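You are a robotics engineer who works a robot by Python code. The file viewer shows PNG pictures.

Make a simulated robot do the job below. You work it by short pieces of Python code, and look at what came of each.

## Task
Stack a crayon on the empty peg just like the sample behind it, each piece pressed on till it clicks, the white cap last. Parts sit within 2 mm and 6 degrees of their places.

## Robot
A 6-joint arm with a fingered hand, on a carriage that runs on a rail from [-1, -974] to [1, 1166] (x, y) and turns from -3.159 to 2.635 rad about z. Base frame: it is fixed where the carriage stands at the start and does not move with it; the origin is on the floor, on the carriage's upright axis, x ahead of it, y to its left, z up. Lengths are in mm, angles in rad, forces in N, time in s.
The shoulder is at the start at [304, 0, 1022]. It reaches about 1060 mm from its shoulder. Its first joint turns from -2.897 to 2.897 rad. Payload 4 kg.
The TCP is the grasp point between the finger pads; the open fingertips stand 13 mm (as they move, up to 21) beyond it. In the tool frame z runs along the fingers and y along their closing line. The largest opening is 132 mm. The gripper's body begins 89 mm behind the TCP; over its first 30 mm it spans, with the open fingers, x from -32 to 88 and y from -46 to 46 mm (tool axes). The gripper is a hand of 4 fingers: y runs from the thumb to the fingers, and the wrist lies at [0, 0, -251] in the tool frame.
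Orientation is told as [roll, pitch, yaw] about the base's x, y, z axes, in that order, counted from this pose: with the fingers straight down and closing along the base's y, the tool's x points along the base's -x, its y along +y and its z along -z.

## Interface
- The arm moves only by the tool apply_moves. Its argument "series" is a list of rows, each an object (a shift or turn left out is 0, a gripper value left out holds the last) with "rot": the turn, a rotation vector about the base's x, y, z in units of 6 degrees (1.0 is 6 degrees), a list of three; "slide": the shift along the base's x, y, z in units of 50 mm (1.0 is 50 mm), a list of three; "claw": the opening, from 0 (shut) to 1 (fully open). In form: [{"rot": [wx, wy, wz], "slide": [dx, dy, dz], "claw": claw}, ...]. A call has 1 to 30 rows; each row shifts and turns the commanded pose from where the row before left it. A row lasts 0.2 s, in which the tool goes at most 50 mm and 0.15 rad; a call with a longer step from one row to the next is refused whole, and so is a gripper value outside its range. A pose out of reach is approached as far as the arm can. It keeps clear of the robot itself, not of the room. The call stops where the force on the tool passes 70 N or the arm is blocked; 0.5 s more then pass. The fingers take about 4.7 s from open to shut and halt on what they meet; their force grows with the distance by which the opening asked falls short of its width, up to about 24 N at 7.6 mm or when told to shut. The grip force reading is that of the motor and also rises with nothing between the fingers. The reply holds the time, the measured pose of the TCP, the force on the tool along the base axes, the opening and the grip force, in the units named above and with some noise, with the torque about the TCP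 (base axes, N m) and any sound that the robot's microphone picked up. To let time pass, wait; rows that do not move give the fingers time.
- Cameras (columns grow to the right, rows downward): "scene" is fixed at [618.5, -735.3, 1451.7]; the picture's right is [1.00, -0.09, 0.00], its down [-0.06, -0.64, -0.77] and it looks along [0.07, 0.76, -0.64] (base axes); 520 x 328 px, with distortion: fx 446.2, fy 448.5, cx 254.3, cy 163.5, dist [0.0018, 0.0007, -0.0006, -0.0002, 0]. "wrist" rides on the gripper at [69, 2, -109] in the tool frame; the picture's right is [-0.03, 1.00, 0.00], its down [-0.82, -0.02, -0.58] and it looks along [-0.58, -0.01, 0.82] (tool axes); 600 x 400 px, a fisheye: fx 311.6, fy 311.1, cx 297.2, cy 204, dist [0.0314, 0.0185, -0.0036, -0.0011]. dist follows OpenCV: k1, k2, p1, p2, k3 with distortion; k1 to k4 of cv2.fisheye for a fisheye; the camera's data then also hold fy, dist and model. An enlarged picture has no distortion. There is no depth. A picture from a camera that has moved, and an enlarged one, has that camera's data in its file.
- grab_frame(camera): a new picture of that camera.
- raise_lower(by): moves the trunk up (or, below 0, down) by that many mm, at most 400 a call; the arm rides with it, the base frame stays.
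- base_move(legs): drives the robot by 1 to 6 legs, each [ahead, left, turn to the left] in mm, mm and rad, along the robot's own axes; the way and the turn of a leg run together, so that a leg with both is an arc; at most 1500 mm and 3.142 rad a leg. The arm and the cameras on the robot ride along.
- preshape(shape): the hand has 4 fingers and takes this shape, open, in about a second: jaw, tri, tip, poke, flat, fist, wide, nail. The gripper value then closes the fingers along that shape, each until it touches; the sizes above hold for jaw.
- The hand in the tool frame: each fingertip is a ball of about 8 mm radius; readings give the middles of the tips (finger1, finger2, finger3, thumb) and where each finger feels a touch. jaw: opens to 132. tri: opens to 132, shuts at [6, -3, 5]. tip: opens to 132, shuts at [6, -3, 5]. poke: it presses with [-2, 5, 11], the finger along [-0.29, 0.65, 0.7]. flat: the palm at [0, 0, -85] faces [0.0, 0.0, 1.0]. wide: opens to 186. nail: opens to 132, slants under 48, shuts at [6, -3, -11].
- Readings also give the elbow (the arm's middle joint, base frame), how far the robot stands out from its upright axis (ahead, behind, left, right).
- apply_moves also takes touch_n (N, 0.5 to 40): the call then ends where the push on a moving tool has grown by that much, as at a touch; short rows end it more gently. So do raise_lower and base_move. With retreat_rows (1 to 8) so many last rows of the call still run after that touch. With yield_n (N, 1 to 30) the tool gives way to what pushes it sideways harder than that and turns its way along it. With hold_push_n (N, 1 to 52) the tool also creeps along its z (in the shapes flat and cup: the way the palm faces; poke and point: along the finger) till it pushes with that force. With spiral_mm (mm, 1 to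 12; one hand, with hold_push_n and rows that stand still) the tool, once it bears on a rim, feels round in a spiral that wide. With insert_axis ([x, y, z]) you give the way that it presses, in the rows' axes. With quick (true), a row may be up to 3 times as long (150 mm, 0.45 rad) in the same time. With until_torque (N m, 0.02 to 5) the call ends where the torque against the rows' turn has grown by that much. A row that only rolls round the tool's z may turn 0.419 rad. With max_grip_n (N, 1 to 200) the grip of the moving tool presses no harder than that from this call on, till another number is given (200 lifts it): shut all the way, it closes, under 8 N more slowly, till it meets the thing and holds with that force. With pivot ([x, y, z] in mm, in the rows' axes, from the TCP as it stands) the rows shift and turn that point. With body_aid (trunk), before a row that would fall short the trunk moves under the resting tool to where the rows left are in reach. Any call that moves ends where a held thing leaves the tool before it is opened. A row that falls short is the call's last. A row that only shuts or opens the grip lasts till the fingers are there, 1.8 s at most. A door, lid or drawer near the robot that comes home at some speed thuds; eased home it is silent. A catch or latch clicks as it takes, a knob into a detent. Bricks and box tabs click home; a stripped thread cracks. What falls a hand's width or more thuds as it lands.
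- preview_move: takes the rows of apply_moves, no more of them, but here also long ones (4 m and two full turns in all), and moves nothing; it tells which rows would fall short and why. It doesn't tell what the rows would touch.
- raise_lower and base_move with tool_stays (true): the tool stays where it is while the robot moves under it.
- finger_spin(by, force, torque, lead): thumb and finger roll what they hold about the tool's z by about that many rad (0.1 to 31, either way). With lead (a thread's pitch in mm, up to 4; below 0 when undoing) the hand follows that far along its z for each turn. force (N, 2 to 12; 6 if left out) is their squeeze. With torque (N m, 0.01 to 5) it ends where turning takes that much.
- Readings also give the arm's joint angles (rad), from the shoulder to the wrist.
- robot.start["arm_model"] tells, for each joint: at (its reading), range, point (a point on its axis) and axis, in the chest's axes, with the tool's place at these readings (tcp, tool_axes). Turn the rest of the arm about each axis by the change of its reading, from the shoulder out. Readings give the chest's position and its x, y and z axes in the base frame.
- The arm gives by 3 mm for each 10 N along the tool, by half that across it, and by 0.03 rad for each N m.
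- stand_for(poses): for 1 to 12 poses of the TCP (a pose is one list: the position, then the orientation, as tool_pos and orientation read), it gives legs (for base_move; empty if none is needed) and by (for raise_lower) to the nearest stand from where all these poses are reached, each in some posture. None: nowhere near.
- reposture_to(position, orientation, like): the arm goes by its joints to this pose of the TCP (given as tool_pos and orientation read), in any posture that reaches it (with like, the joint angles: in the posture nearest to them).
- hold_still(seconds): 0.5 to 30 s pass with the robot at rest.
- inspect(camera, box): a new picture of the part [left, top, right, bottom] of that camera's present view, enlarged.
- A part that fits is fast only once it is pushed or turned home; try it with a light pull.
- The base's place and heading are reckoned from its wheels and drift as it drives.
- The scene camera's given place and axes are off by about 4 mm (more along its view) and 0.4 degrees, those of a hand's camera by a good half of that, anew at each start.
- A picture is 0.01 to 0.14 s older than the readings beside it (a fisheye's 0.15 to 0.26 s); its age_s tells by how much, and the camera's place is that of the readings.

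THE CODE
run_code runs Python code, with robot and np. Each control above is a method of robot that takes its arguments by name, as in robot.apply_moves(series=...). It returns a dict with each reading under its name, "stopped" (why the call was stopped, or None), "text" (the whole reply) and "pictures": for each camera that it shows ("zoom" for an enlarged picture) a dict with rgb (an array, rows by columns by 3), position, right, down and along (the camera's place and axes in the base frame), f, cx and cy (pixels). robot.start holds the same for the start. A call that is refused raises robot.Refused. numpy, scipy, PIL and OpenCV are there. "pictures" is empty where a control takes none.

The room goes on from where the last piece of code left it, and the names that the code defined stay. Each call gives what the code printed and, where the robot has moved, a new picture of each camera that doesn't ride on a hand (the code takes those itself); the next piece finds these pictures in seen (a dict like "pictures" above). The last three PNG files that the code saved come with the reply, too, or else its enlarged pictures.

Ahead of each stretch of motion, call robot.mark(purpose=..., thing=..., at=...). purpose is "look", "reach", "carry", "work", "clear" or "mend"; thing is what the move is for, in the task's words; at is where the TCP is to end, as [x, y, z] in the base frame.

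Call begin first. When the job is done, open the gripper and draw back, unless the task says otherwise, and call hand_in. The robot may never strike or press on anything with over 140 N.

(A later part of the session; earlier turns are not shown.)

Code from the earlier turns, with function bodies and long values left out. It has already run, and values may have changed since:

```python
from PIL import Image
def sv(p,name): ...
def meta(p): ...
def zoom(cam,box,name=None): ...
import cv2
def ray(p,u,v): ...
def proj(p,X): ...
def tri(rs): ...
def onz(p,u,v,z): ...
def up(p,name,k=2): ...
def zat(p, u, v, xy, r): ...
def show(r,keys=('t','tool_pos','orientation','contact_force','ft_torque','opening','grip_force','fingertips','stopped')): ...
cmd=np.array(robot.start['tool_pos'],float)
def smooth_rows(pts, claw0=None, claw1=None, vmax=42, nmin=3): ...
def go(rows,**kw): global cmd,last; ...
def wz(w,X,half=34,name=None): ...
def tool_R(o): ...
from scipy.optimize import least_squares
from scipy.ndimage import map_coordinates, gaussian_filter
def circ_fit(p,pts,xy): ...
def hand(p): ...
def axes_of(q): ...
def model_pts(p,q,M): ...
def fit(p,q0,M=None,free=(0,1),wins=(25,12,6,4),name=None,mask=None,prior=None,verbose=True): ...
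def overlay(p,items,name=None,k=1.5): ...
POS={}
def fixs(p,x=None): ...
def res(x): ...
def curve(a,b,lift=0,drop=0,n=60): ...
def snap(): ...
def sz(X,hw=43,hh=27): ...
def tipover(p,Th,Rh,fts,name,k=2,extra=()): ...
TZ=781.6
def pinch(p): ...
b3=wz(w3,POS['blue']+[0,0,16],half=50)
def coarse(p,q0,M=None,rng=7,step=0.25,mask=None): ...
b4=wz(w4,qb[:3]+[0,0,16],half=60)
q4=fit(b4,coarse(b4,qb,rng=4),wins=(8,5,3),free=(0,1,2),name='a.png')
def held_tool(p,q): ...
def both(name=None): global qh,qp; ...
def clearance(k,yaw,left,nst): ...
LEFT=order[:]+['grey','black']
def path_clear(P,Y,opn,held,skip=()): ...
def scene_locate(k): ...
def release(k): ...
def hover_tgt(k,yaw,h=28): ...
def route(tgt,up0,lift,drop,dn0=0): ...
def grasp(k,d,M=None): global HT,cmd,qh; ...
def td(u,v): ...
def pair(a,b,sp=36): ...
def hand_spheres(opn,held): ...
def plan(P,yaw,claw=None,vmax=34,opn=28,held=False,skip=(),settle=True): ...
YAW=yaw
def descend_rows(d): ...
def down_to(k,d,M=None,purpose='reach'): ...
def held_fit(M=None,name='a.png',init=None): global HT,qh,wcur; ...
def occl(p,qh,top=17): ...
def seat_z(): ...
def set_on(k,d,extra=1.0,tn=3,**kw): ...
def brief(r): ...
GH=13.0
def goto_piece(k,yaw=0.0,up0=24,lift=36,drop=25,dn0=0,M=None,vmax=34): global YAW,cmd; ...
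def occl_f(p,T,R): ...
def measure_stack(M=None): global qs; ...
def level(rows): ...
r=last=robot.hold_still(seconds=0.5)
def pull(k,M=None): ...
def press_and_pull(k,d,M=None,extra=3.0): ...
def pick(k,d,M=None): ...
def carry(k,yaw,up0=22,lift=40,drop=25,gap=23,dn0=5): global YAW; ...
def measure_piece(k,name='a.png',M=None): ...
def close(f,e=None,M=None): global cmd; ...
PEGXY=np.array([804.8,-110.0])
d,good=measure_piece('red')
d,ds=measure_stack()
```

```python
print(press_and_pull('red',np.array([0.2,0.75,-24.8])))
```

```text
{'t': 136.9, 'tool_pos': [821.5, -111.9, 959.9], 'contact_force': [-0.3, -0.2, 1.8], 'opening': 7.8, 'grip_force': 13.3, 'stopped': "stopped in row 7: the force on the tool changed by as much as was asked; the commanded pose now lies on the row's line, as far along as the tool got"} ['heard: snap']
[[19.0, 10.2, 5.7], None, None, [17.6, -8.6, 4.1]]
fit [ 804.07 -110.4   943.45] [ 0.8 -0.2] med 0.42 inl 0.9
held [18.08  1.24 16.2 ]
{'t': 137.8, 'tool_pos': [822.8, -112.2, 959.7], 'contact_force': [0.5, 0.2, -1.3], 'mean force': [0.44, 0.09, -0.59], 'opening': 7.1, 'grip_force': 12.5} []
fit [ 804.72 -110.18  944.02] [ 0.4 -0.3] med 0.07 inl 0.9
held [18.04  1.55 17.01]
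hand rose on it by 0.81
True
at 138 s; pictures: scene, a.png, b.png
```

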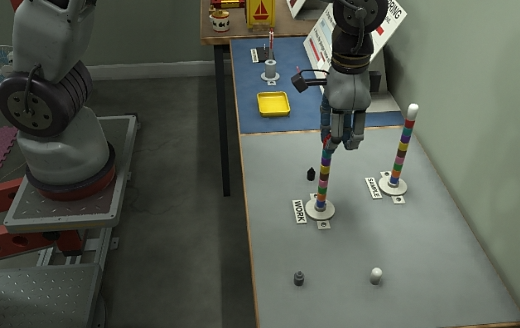

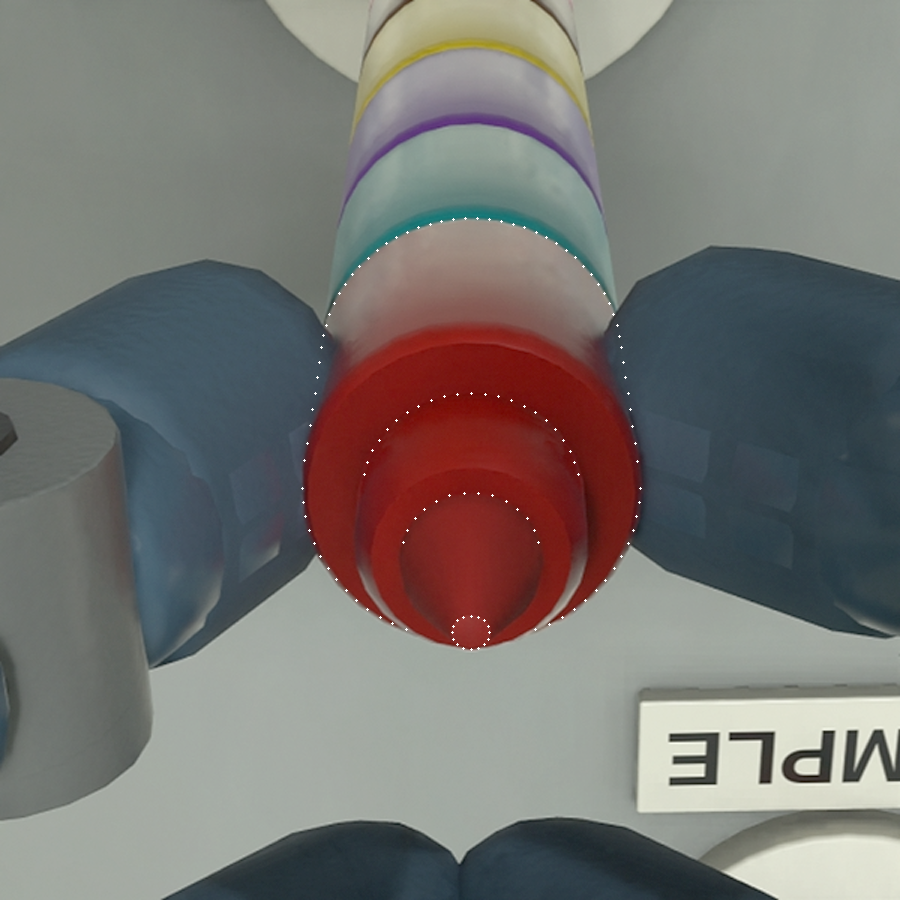

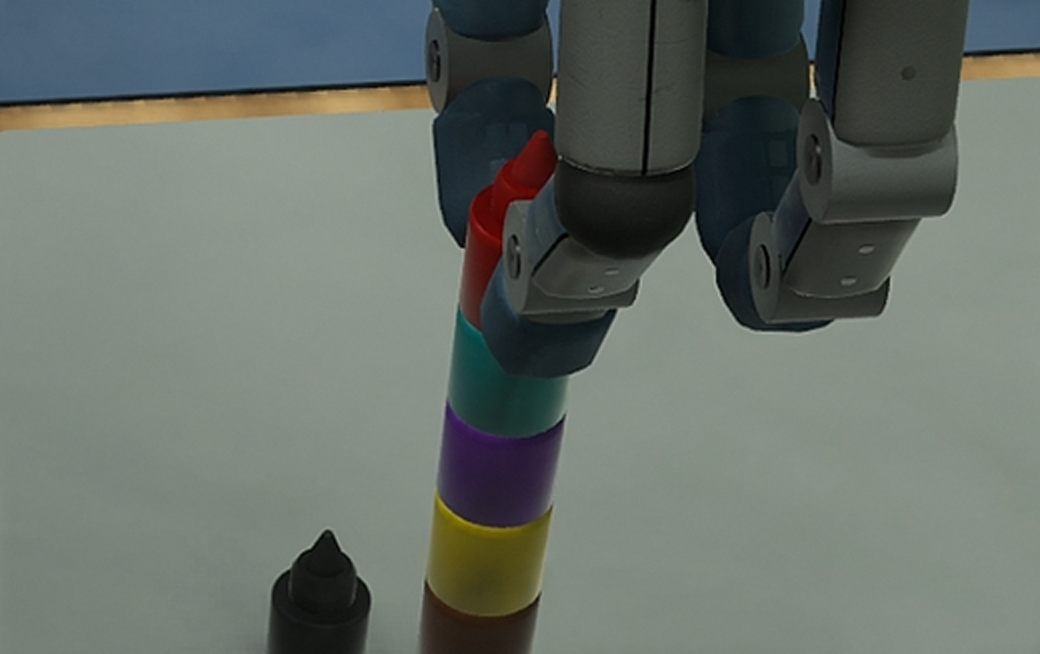

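```python
CAP0=dict(circ=[(0.2,9.0,'near')],side=[(1,12,9.0),(13,24,9.0)],solid=[])
s=sz(POS['white']+[0,0,16]); q=fit(s,coarse(s,POS['white'],CAP0,rng=6),CAP0,wins=(4,3),name='b.png'); POS['white']=q[:3]
release('red piece'); NST=9; SEAT0=18.0
goto_piece('white',up0=32,lift=42,drop=100,dn0=35,vmax=40)
w=snap(); b=wz(w,POS['white']+[0,0,16],half=55)
q=fit(b,coarse(b,POS['white']-[0,0,1.5],CAP0),CAP0,wins=(8,5,3),free=(0,1,2),name='a.png'); print(q[:3]+[0,0,GH]-pinch(w))
```

```text
fit [ 866.81 -285.87  781.6 ] [0. 0.] med 0.32 inl 0.93
{'t': 139.3, 'tool_pos': [822.8, -112.2, 960.1], 'contact_force': [-0.9, 0.5, -0.6], 'mean force': [-0.13, -0.1, -0.33], 'opening': 28.6, 'grip_force': 0.0} []
[[18.0, 22.6, 5.9], [-17.4, 22.6, 5.0], [-17.9, -22.2, 5.3], [18.1, -21.6, 4.7]] None
11 rows; clear: {'white': 5.8, 'stack': 1.9} stack [2, 2, 4, 8, 14, 11, 18, 28, 38, 48, 57, 65, 75, 84, 95, 105, 114, 117, 120, 120, 120, 120, 120]
{'t': 142.0, 'tool_pos': [886.7, -284.2, 826.7], 'orientation': [0.002, -0.004, -0.001], 'contact_force': [-0.2, -0.3, 0.1], 'ft_torque': [0.0, 0.0, -0.02], 'opening': 28.6, 'grip_force': 0.0, 'fingertips': [[17.9, 21.6, 4.4], [-17.4, 22.6, 5.0], [-17.9, -22.2, 5.3], [18.1, -21.6, 4.7]], 'stopped': None}
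fit [ 867.27 -284.05  783.25] [0. 0.] med 0.01 inl 1.0
[ -0.69578687   0.38558839 -26.76999628]
at 142 s; pictures: scene, b.png, a.png
```

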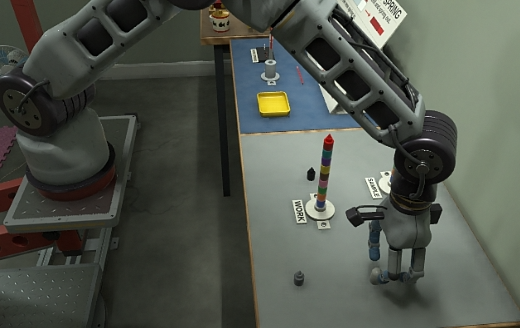

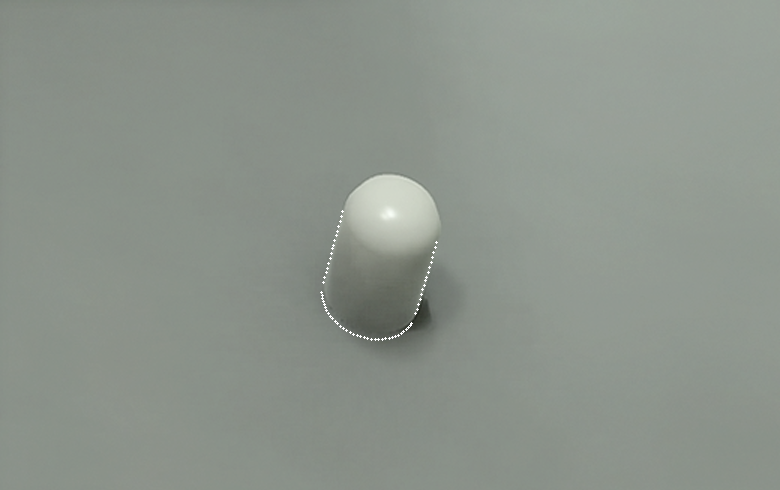

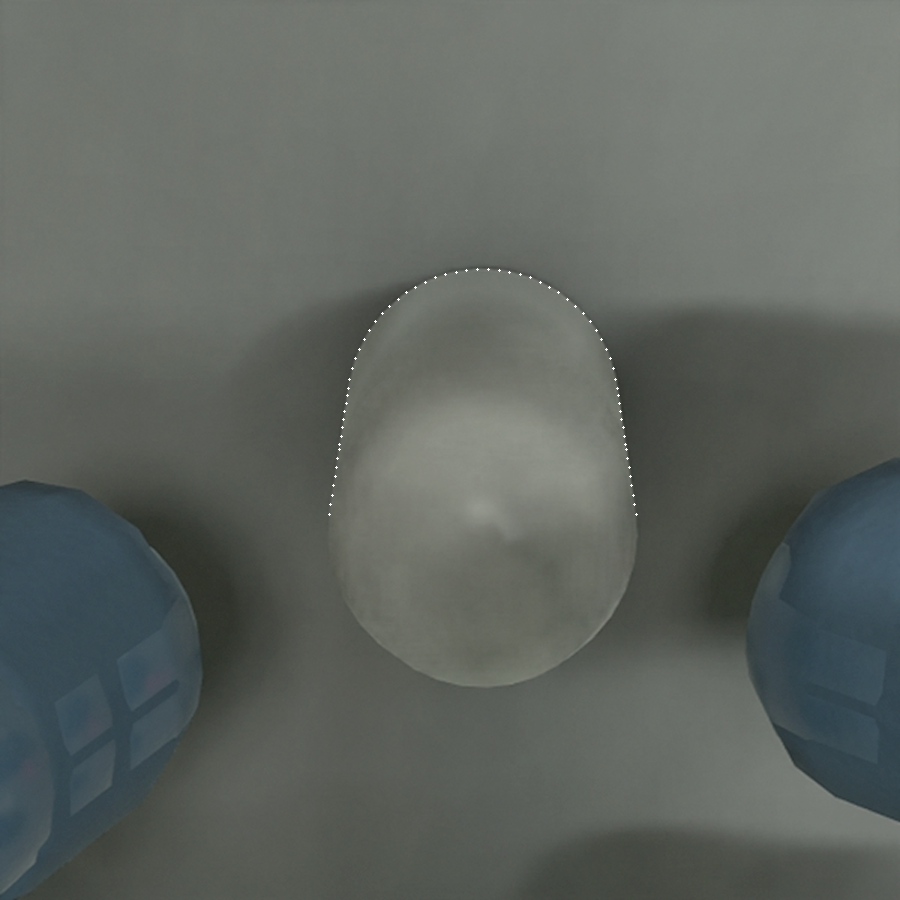

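```python
T0=dict(circ=[(0.2,9.0,'near')],side=[(1,9,9.0),(9,17,9.0)],solid=[])
for im_,q_ in ((b4,q4),(b3,np.array([884.65,-138.08,780.96]))):
    print((fit(im_,q_,T0,wins=(4,3),free=(0,1,2),verbose=False)[:3]-q_[:3]).round(2))
q=fit(b,np.r_[q[:2]+[0.5,0],781.8],CAP0,wins=(8,5,3),free=(0,1))
pts=[(333,572),(355,625),(400,664),(445,683),(485,687),(530,680),(580,650),(618,605),(634,565)]
s_=least_squares(lambda x:[np.linalg.norm(onz(b,u/1.5,v/1.5,x[0])[:2]-q[:2])-x[1] for u,v in pts],[808,9]); print(s_.x-[q[2],0],s_.fun.round(2))
CAP=dict(circ=[(0.2,9.0,'near'),(s_.x[0]-q[2],s_.x[1],'far')],side=[(1,12,9.0),(13,24,9.0)],solid=[])
GH=15.0
d=q[:3]+[0,0,GH]-pinch(w); print(d)
e,touched,good=down_to('white',d,CAP)
w=snap(); s=sz(POS['white']+[10,0,20]); T,R=hand(w); qc=np.r_[pinch(w)+e-[0,0,GH],0,0]
a=fit(s,coarse(s,qc,CAP,rng=4,mask=occl_f(s,T,R)),CAP,wins=(4,3),mask=occl_f(s,T,R)); sh=a[:3]-qc[:3]; print(sh)
tipover(s,T+sh,R,[[19.7,22.3,5],[19.7,-21.7,5]],'b.png',extra=[(a,CAP)])
```

```text
[-0.39  0.05  1.56]
[-0.29  0.02  1.58]
fit [ 867.63 -284.05  781.8 ] [0. 0.] med 0.5 inl 1.0
[25.17962006  8.93410451] [-0.01  0.12  0.01  0.03  0.01  0.03 -0.15 -0.08  0.05]
[ -0.34066015   0.38421169 -26.2194499 ]
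{'t': 143.6, 'tool_pos': [886.2, -283.8, 801.4], 'contact_force': [-0.1, 1.2, 0.0], 'opening': 28.6, 'grip_force': 0.2} []
fit [ 869.44 -284.88  781.44] [0. 0.] med 0.48 inl 0.81
residual [ 0.81  0.19 -0.21] tool [17.93  0.56 20.21]
fit [ 866.81 -285.86  781.44] [0. 0.] med 0.26 inl 0.43
[-2.62906276 -0.97685627  0.        ]
at 144 s; pictures: scene, a.png, b.png
```

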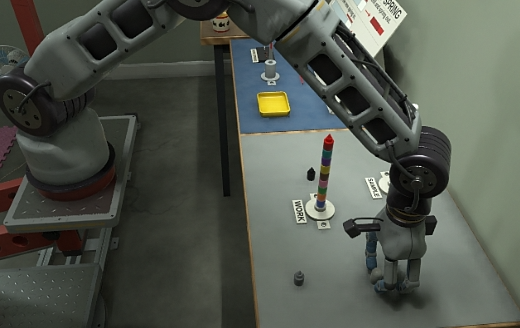

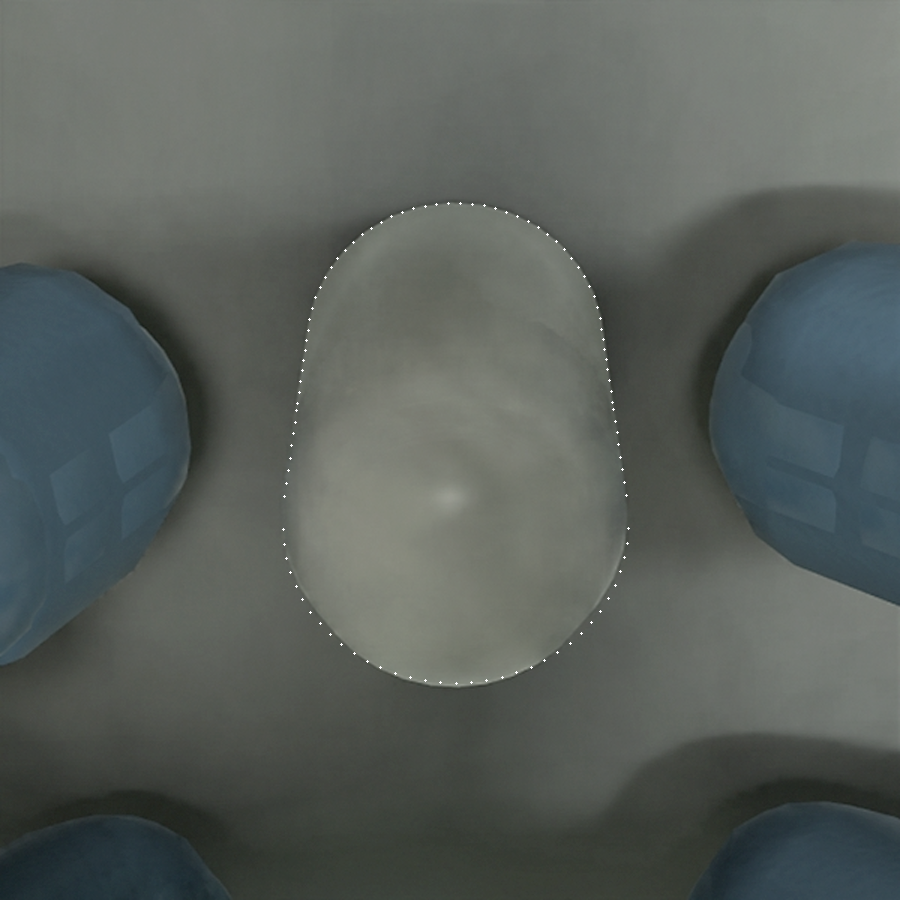

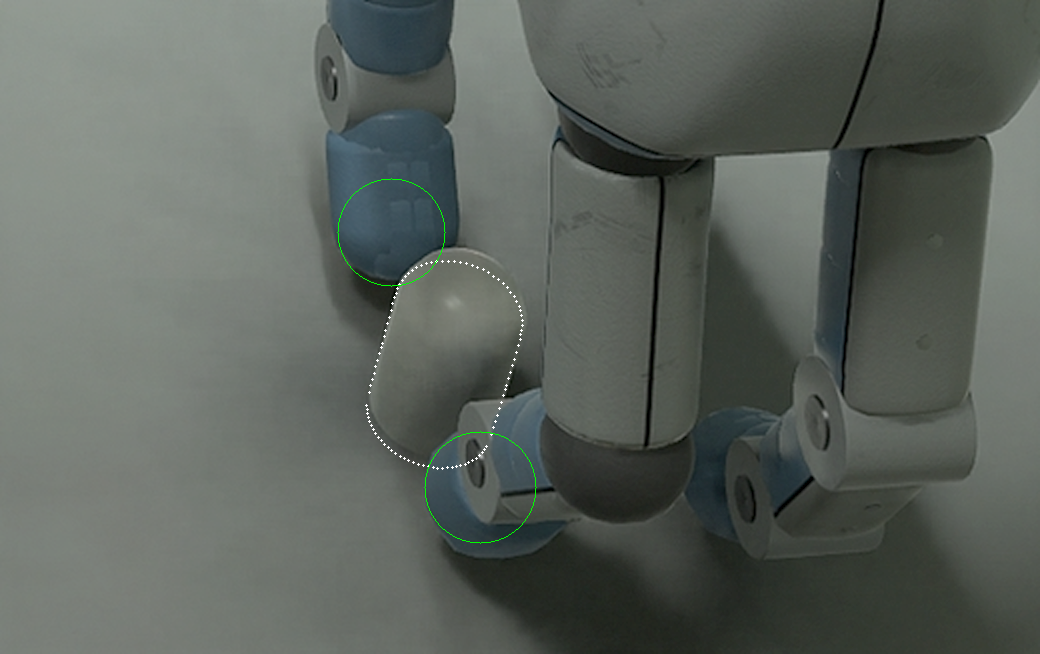

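```python
ok=close(13,None,CAP); print(ok)
assert ok and abs((last['touch'][0][0]+last['touch'][3][0])/2-18)<1.3
LEFT.remove('white')
carry('white',0.0,up0=65,lift=140,drop=32)
d,ds=measure_stack(CAP)
```

```text
{'t': 145.4, 'tool_pos': [886.4, -284.6, 800.7], 'contact_force': [0.5, 0.4, 0.1], 'mean force': [-0.06, 0.04, 0.06], 'opening': 9.2, 'grip_force': 12.4} []
[[18.1, 14.4, 5.2], [-17.5, 5.8, 4.1], [-18.1, -5.2, 3.9], [17.5, -13.5, 4.0]] [[18.2, 9.0, 4.0], None, None, [18.7, -7.9, 3.7]]
fit [ 867.36 -284.64  781.72] [ 1.1 -0.2] med 0.52 inl 0.72
held [17.72  0.82 18.53]
True
13 rows; clear: {'stack': 6.8} stack [120, 120, 120, 120, 120, 120, 120, 120, 122, 117, 112, 105, 99, 92, 87, 80, 74, 64, 56, 47, 39, 30, 26, 19, 14, 11, 7]
{'t': 148.5, 'tool_pos': [821.9, -110.8, 1002.2], 'orientation': [0.002, -0.004, -0.001], 'contact_force': [0.0, -0.1, -0.1], 'ft_torque': [-0.02, -0.03, -0.01], 'opening': 9.0, 'grip_force': 12.8, 'fingertips': [[18.1, 14.4, 5.2], [-17.5, 5.8, 4.1], [-18.1, -5.2, 3.9], [18.1, -14.0, 5.3]], 'stopped': None}
[[18.2, 8.6, 4.8], None, None, [18.6, -8.5, 5.4]]
fit [ 804.61 -111.73  981.87] [-0.7  2.1] med 0.49 inl 0.73
held [17.32  0.44 20.54]
fit [ 804.25 -110.09  779.58] [0. 0.] med 0.53 inl 0.9
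fit [ 804.51 -110.61  942.39] [0. 0.] med 0.05 inl 0.62
fit [ 804.38 -110.63  942.85] [0. 0.] med 0.09 inl 0.64
to seat [ -0.1    1.12 -21.49]  free z: [ -0.23   1.1  -21.02]
scene says [  0.57   1.12 -23.11] [0.48 0.37]
at 149 s; pictures: scene, a.png, b.png
```

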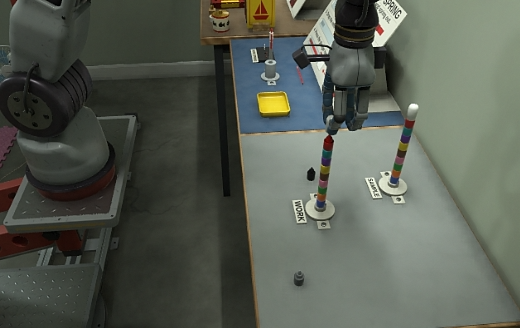

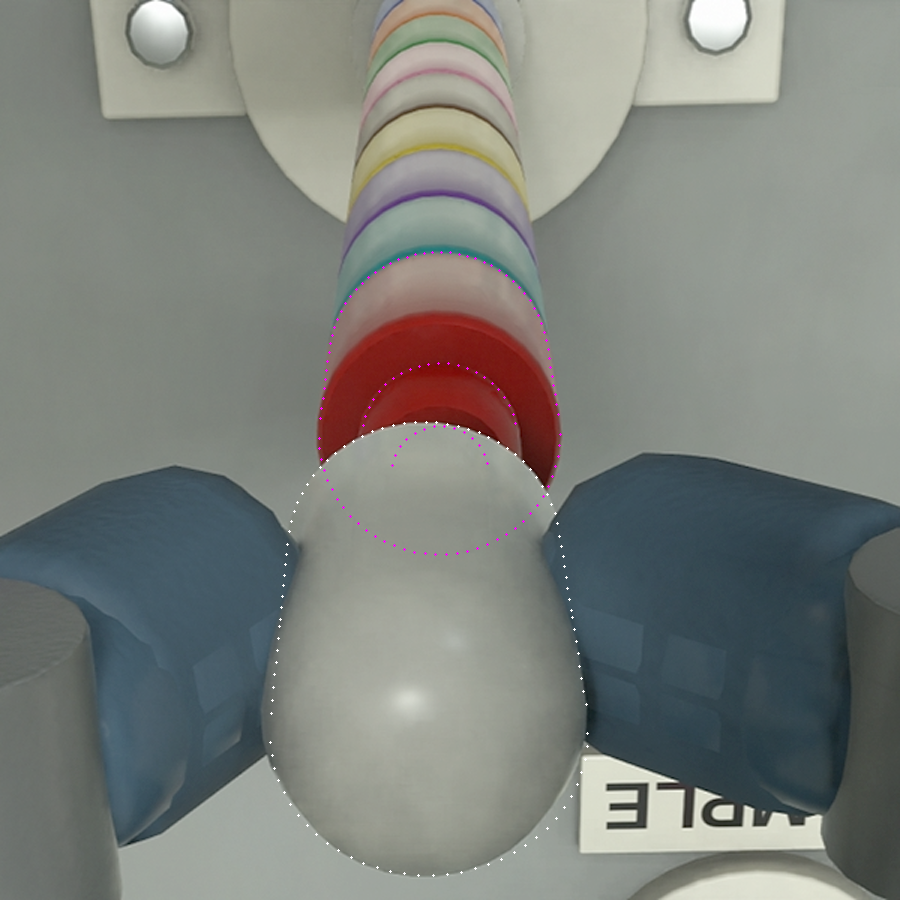

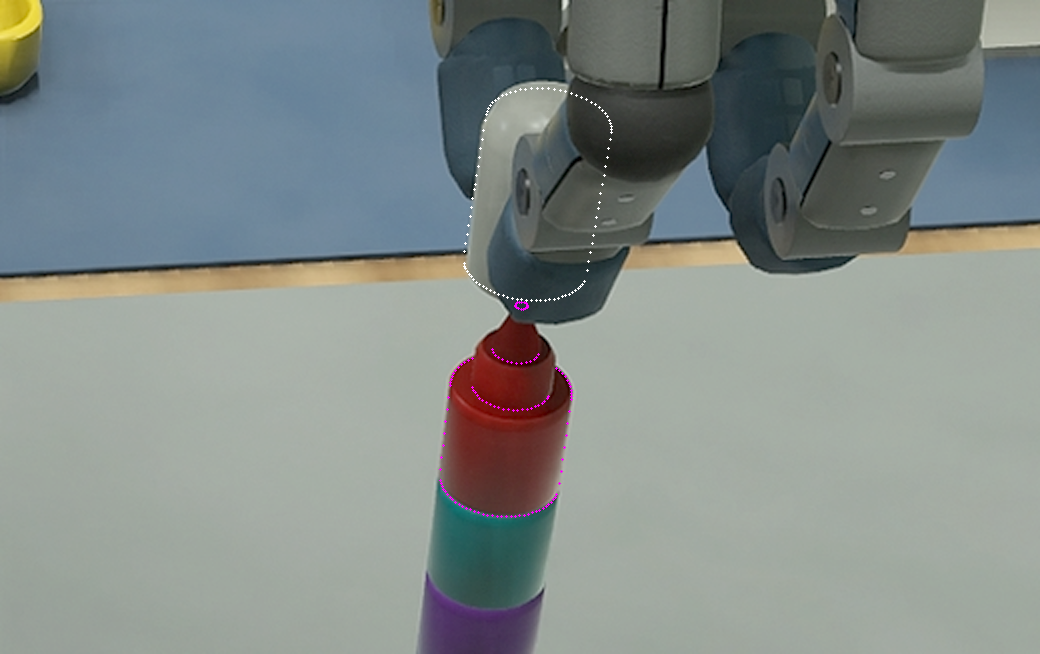

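```python
HT=np.array([17.9,0.8,19.0])
print(press_and_pull('white',np.array([0.3,0.95,-23.0]),CAP))
```

```text
{'t': 150.7, 'tool_pos': [823.0, -110.4, 980.0], 'contact_force': [0.1, 0.1, 2.6], 'opening': 9.1, 'grip_force': 12.9, 'stopped': "stopped in row 7: the force on the tool changed by as much as was asked; the commanded pose now lies on the row's line, as far along as the tool got"} ['heard: snap']
[[18.1, 9.6, 5.4], None, None, [19.5, -8.2, 5.5]]
fit [ 804.56 -110.63  960.47] [-0.5  2.2] med 0.49 inl 0.64
held [17.41  0.5  19.8 ]
{'t': 151.6, 'tool_pos': [822.8, -110.5, 980.5], 'contact_force': [0.4, 0.2, -1.8], 'mean force': [0.11, 0.1, -1.85], 'opening': 8.6, 'grip_force': 13.0} []
fit [ 805.08 -110.37  960.05] [-0.5  2.4] med 0.51 inl 0.66
held [17.39  0.49 20.68]
hand rose on it by 0.87
True
at 152 s; pictures: scene, a.png, b.png
```

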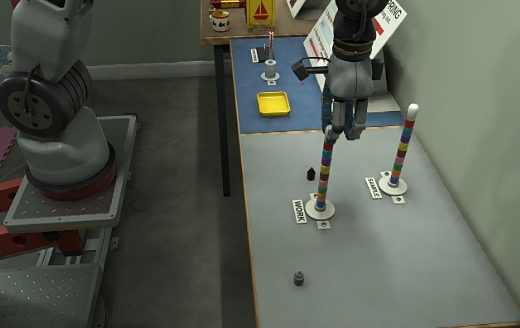

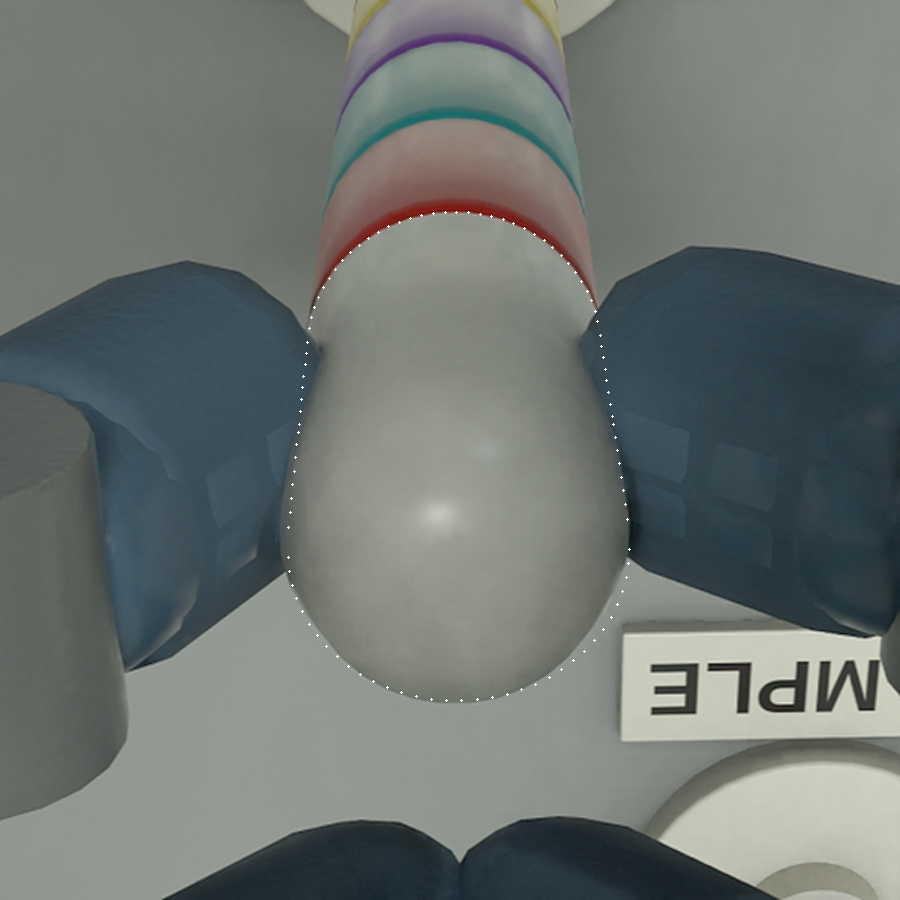

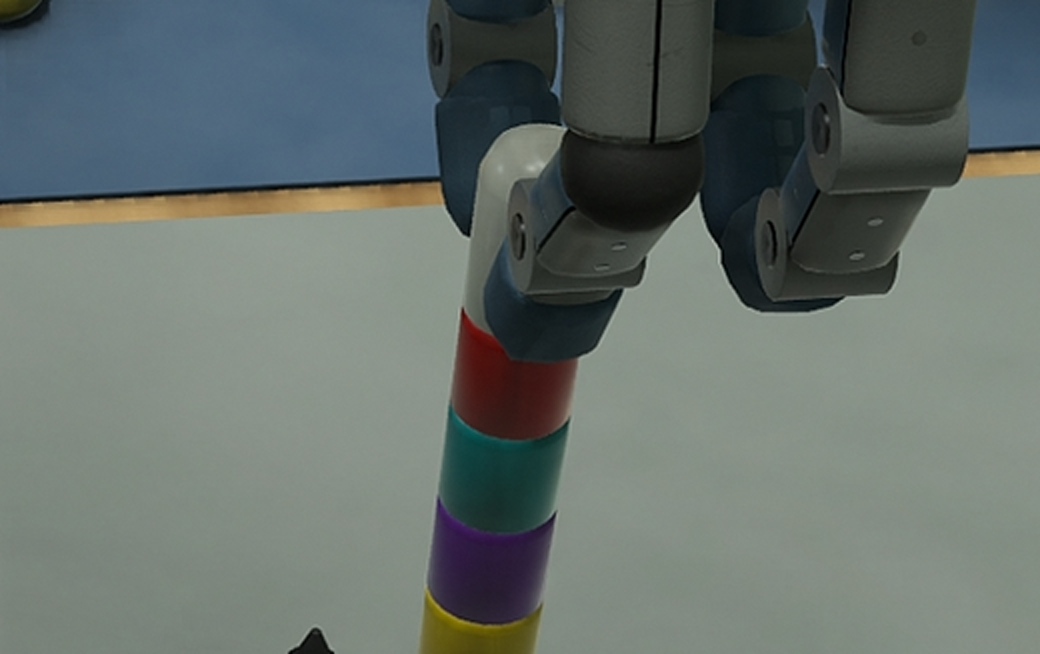

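```python
cmd=np.array(last['tool_pos'],float); tgt=np.array([660,-110,1075.])
robot.mark(purpose='clear',thing='crayon',at=tgt.tolist())
r=go([{'claw':36/132}]); brief(r); assert r['opening']>28 and r.get('touch') is None
NST=10
rows=plan(route(tgt,42,45,0),YAW,claw=0.7,opn=36)
r=go(rows); brief(r)
s=fixs(zoom('scene',[285,98,435,232])); up(s,'a.png',2.4)
s1=sz(np.r_[PEGXY,TZ+60],46,29); s2=sz(np.r_[PEGXY,TZ+160],46,29)
ST=dict(circ=[(18*i,9,'near') for i in range(10)],side=[(1+30*i,30+30*i,9) for i in range(6)],solid=[])
for nm,xy in (('work',PEGXY),('sample',[975,-53])):
    print(nm); q=fit(s,coarse(s,np.r_[xy,TZ+18],ST,rng=5),ST,wins=(3,2),free=(0,1,4))
im=np.hstack([cv2.resize(p['rgb'].astype(np.uint8)[:,110:410],None,fx=2,fy=2,interpolation=cv2.INTER_CUBIC) for p in (s1,s2)]); Image.fromarray(im).save('b.png')
scene_locate('grey'); scene_locate('black')
w=snap(); p=wz(w,[870,-85,890],half=120); up(p,'c.png',1.6)
print('wrist'); q=fit(p,coarse(p,np.r_[PEGXY,TZ+17],ST,rng=5),ST,wins=(3,2),free=(0,1,3))
```

```text
{'t': 153.1, 'tool_pos': [822.0, -109.9, 982.5], 'contact_force': [0.2, 0.9, -0.1], 'mean force': [-0.04, -0.16, -0.42], 'opening': 37.0, 'grip_force': 0.1} []
9 rows; clear: {'stack': 7.1} stack [7, 7, 9, 15, 21, 32, 45, 51, 57, 63, 71, 81, 92, 104, 116, 125, 133, 137, 140]
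{'t': 155.3, 'tool_pos': [660.0, -109.5, 1075.9], 'contact_force': [0.0, -0.6, 0.4], 'opening': 88.7, 'grip_force': 0.0} []
work
fit [ 804.53 -105.71  799.6 ] [0.  0.3] med 0.42 inl 0.98
sample
fit [975.98 -52.34 799.6 ] [0.  0.3] med 0.27 inl 1.0
scene grey [-0.2 -1.3  0. ] [1.06 0.63]
scene black [0.1 0.5 0. ] [0.33 0.87]
wrist
fit [ 805.58 -110.86  798.6 ] [0. 0.] med 0.26 inl 0.88
at 155 s; pictures: scene, a.png, b.png, c.png
```

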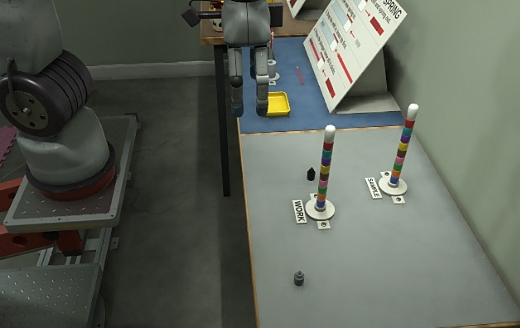

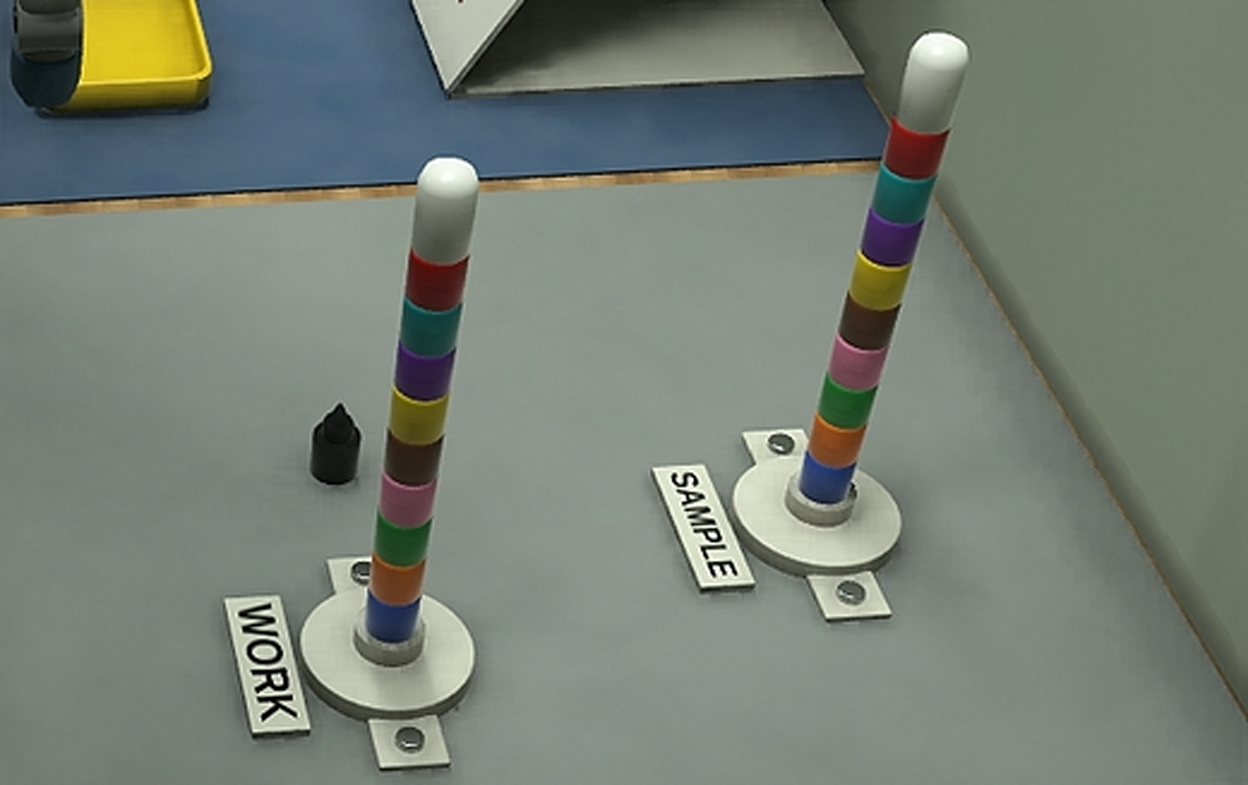

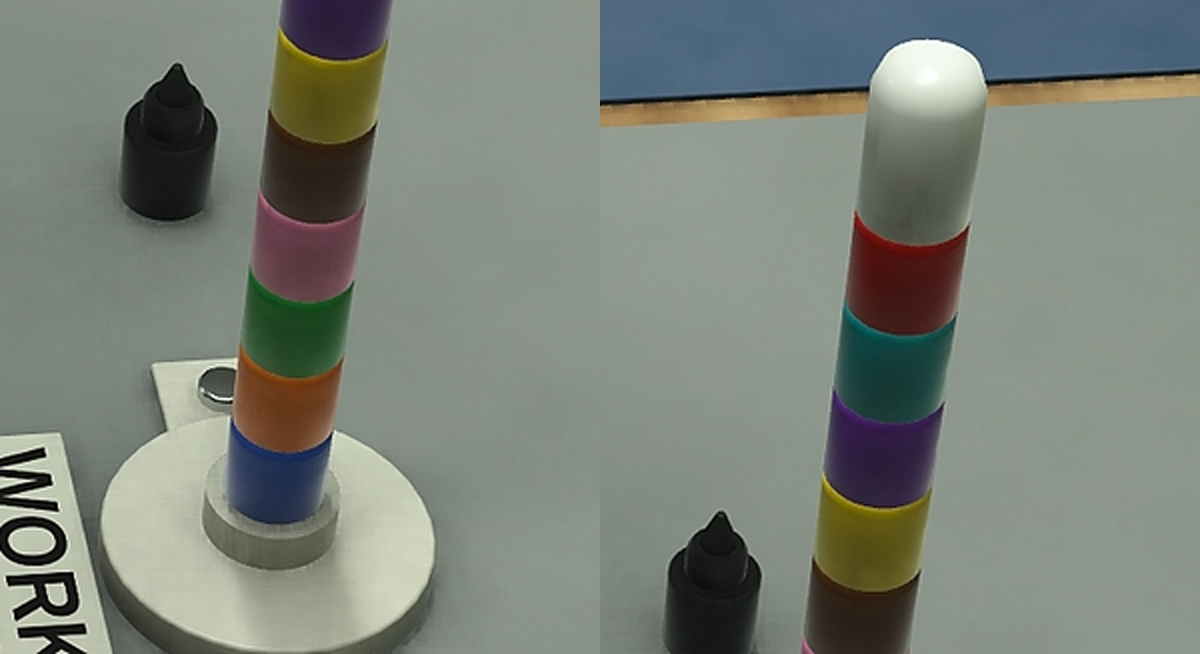

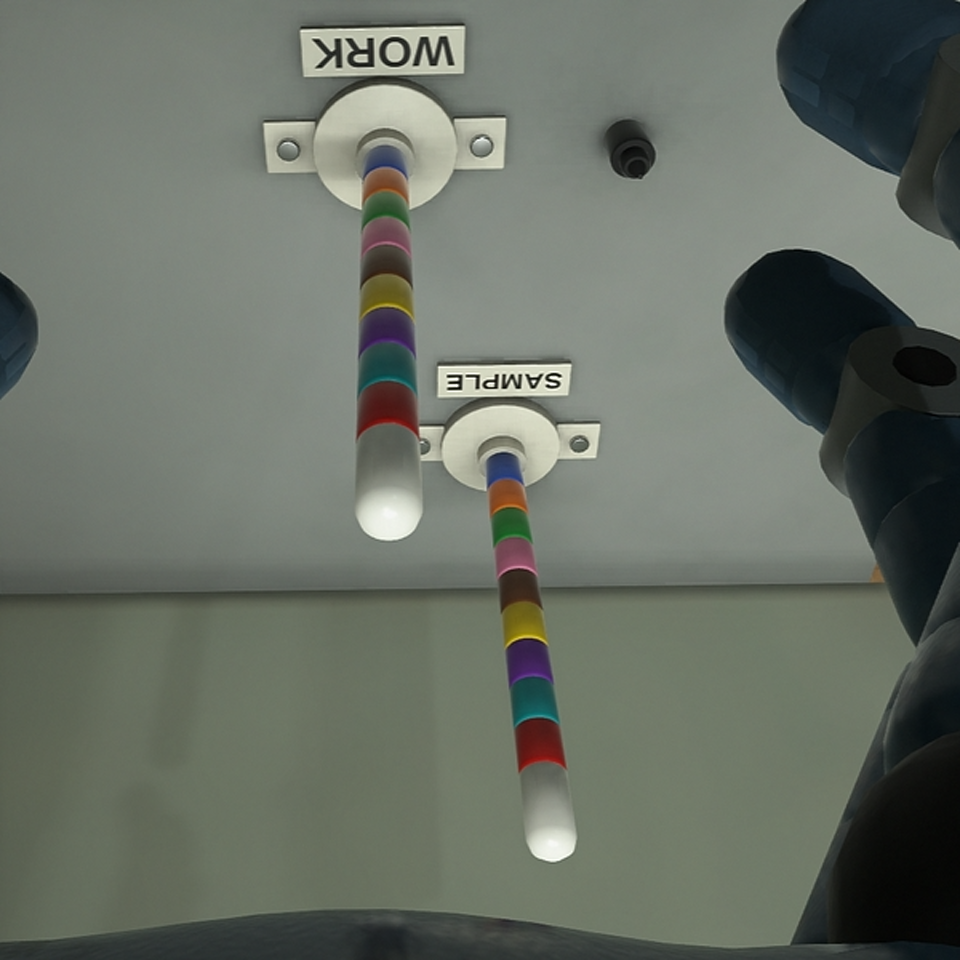

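```python
BASE=dict(circ=[(7.5,30,'far'),(8,12,'near'),(16,12,'near'),(0,30,'near')],side=[(8,16,12)],solid=[(16,34,9.5,9.5),(34,52,9.5,9.5),(52,70,9.5,9.5)])
ims=[]
for nm,xy in (('work',[804.3,-108.]),('sample',[976,-53.])):
    s=sz(np.r_[xy,TZ+25]); qb_=fit(s,coarse(s,np.r_[xy,TZ],BASE,rng=4),BASE,wins=(8,5,3),free=(0,1))
    BO=dict(circ=[(17,12,'near')],side=[(9,16,12)],solid=[]); qo=fit(s,coarse(s,qb_,BO,rng=2.5),BO,wins=(5,3,2),free=(0,1))
    zs=[];its=[]
    for i in range(10):
        si=s if i<3 else sz(np.r_[xy,TZ+17+18*i])
        Jn=dict(circ=[(0,9,'near')],side=[(1,15,9)],solid=[]); z0=(qo[2]+17) if i==0 else zs[-1]+qo[2]+17+18
        qj=fit(si,np.r_[qo[0] if i==0 else qj[0],qo[1],z0],Jn,wins=(6,4,2),free=(0,2),verbose=False); zs.append(qj[2]-qo[2]-17)
        if i==0: its=[(qo,BO),(qj,Jn)]
    print(nm,np.round(zs,1),'top dx',round(qj[0]-qo[0],1)); ims.append(cv2.resize(s['rgb'].astype(np.uint8)[110:290,170:340],None,fx=3.5,fy=3.5,interpolation=cv2.INTER_CUBIC))
Image.fromarray(np.hstack(ims)).save('a.png')
w=snap(); Image.fromarray(np.hstack([wz(w,np.r_[xy,TZ+22],half=26)['rgb'].astype(np.uint8) for xy in ([805,-110],[976,-54])])).save('b.png')
```

```text
fit [ 804.59 -106.86  781.6 ] [0. 0.] med 1.47 inl 0.54
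fit [ 804.5 -107.7  781.6] [0. 0.] med 0.03 inl 0.98
work [  0.6  18.8  37.2  55.3  73.9  91.9 110.5 128.7 146.9 165. ] top dx 0.6
fit [975.06 -54.46 781.6 ] [0. 0.] med 0.96 inl 0.6
fit [975.65 -53.5  781.6 ] [0. 0.] med 0.06 inl 0.95
sample [  0.3  18.4  36.8  54.5  73.   90.9 109.4 127.5 145.7 163.7] top dx 0.7
at 155 s; pictures: a.png, b.png
```

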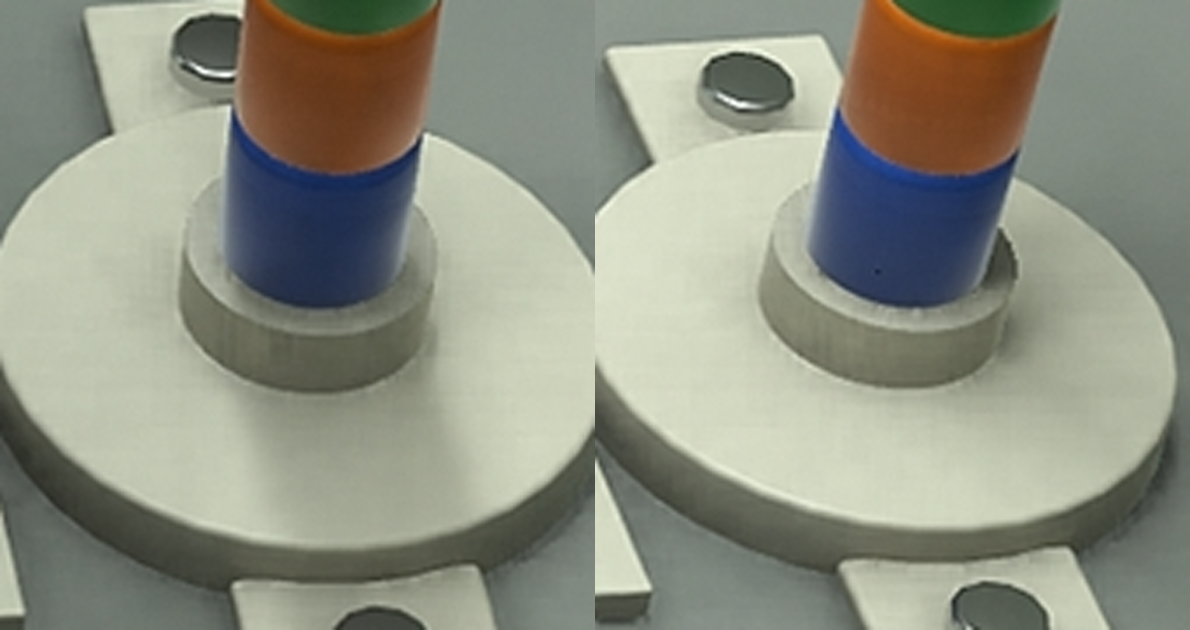

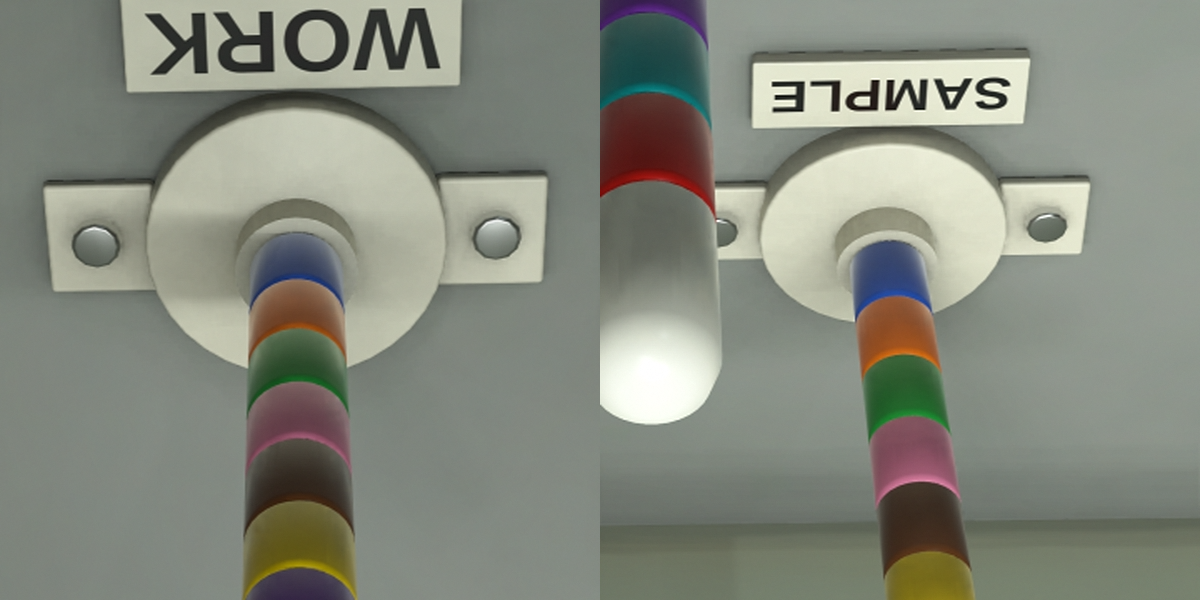

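```python
Jn=dict(circ=[(0,9,'near')],side=[(1,15,9)],solid=[])
out={}
for nm,xy in (('work',[805.3,-110.7]),('sample',[976,-54.])):
    pts=[]
    for i in (1,9):
        X=np.r_[xy,TZ+17.5+18*i]; rs=[]
        for p in (wz(w,X+[0,0,5],half=24),sz(X)):
            q=fit(p,coarse(p,X,Jn,rng=5,step=0.2),Jn,wins=(5,3,2),free=(0,1),verbose=False); dvec=q[:3]-p['position']; rs.append((p['position'],dvec/np.linalg.norm(dvec))); out[nm,i,len(rs)]=cv2.resize(overlay(p,[(q,Jn)],k=1),(400,400))
        P,err=tri(rs); pts.append(P); print(nm,i,P.round(2),np.round(err,2))
    print(nm,'span',(pts[1]-pts[0]).round(2))
v=list(out.values()); Image.fromarray(np.vstack([np.hstack(v[:4]),np.hstack(v[4:])])).save('a.png')
```

```text
work 1 [ 804.85 -111.37  822.74] [2.02 2.02]
work 9 [ 803.23 -110.19  961.36] [1.91 1.91]
work span [ -1.62   1.18 138.62]
sample 1 [974.19 -55.11 816.79] [1.84 1.84]
sample 9 [975.08 -54.97 961.23] [1.87 1.87]
sample span [  0.89   0.13 144.44]
at 155 s; pictures: a.png
```

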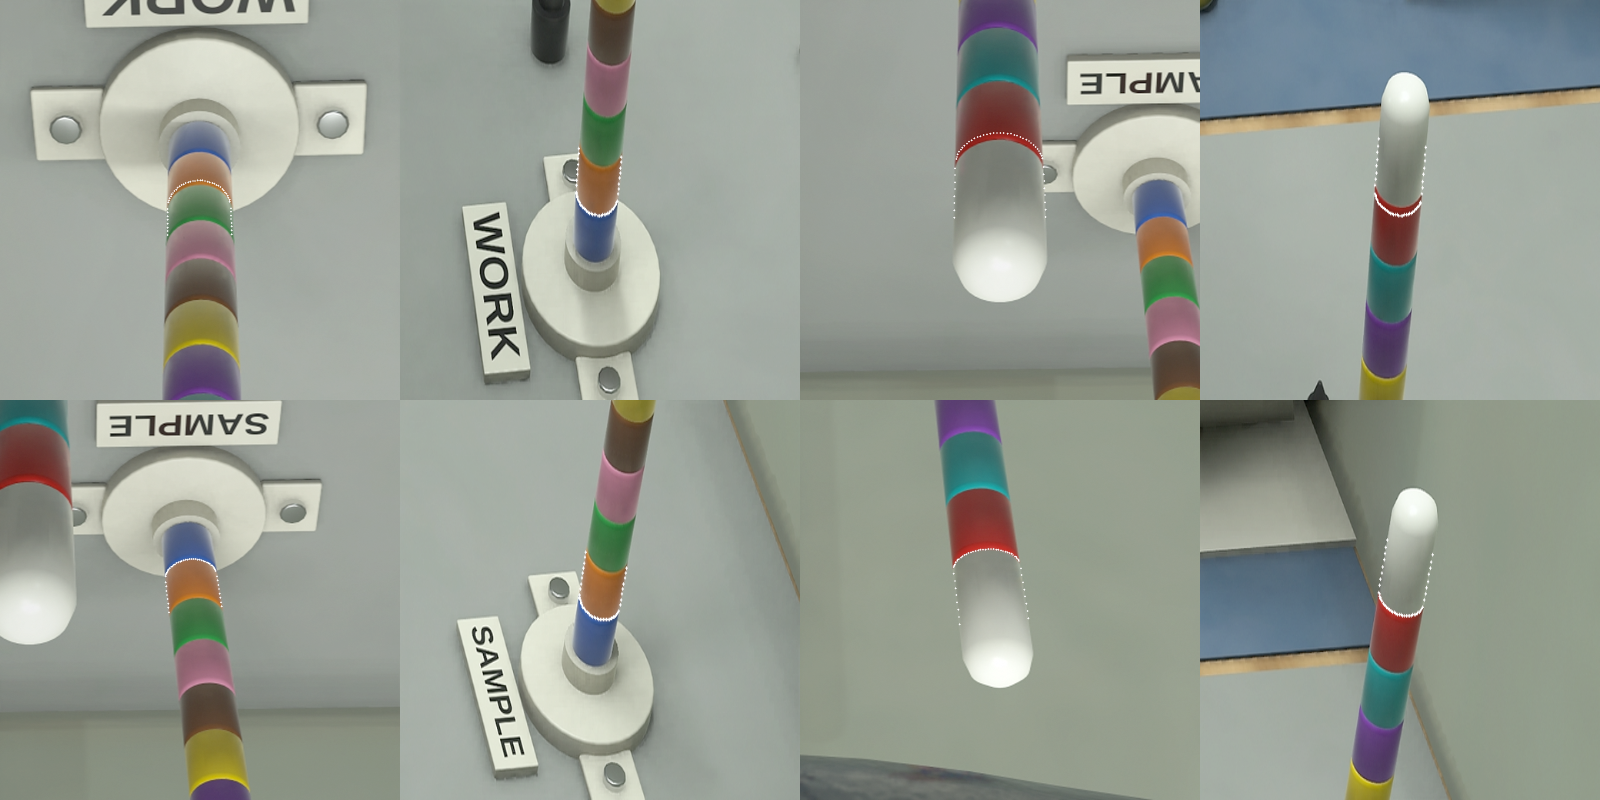

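```python
SD=dict(circ=[],side=[(-14,-2,9),(2,14,9)],solid=[])
def joint_ray(p,X):
    u=p['position'][:2]-X[:2]; lat=1 if abs(u[0])>abs(u[1]) else 0
    q=fit(p,X,SD,wins=(12,6,3),free=(lat,),verbose=False); u=p['position'][:2]-q[:2]; u/=np.linalg.norm(u)
    dz=np.arange(-7,7.01,0.05); prof=0
    for a in np.linspace(-0.5,0.5,11):
        v=np.array([u[0]*np.cos(a)-u[1]*np.sin(a),u[0]*np.sin(a)+u[1]*np.cos(a)])
        U=proj(p,np.c_[np.tile(q[:2]+9*v,(len(dz),1)),q[2]+dz]); prof=prof+np.stack([map_coordinates(p['rgb'][...,c].astype(float),[U[:,1],U[:,0]],order=1) for c in range(3)],1)
    g=np.linalg.norm(np.gradient(gaussian_filter(prof,(4,0)),axis=0),axis=1); Y=q[:3]+[0,0,dz[np.argmax(g)]]; d_=Y-p['position']
    return p['position'],d_/np.linalg.norm(d_)
for nm,xy in (('work',[805.3,-110.3]),('sample',[976,-54.])):
    pts=[]
    for i in (0,1,9):
        X=np.r_[xy,TZ+18+18*i]; P,err=tri([joint_ray(wz(w,X,half=24),X-[0,0,1.5]),joint_ray(sz(X),X+[0,0,1.5])]); pts.append(P); print(nm,i,P.round(2),np.round(err,2))
    print(nm,'span',(pts[2]-pts[0]).round(2),(pts[2]-pts[1]).round(2))
sv(w,'a.png')
```

```text
work 0 [ 802.53 -110.08  800.36] [1.84 1.84]
work 1 [ 802.26 -110.22  818.69] [1.82 1.82]
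work 9 [ 803.08 -110.17  963.67] [2.1 2.1]
work span [  0.55  -0.08 163.31] [  0.83   0.05 144.98]
sample 0 [974.23 -54.97 798.27] [2.02 2.02]
sample 1 [974.17 -55.06 816.63] [1.84 1.84]
sample 9 [975.04 -54.98 961.15] [1.85 1.85]
sample span [  0.81  -0.02 162.88] [  0.87   0.07 144.52]
at 155 s; pictures: a.png
```

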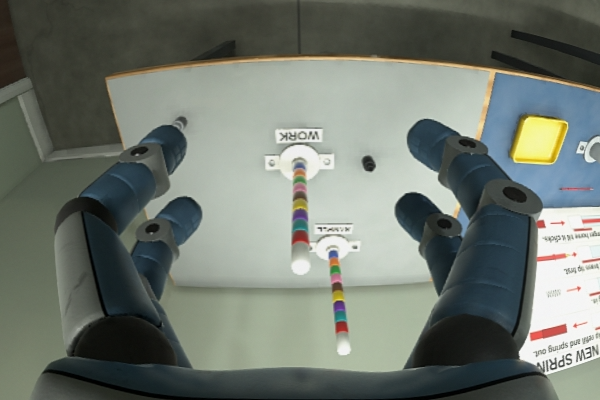

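Request:
hand_in()

```text
Handed in.
```

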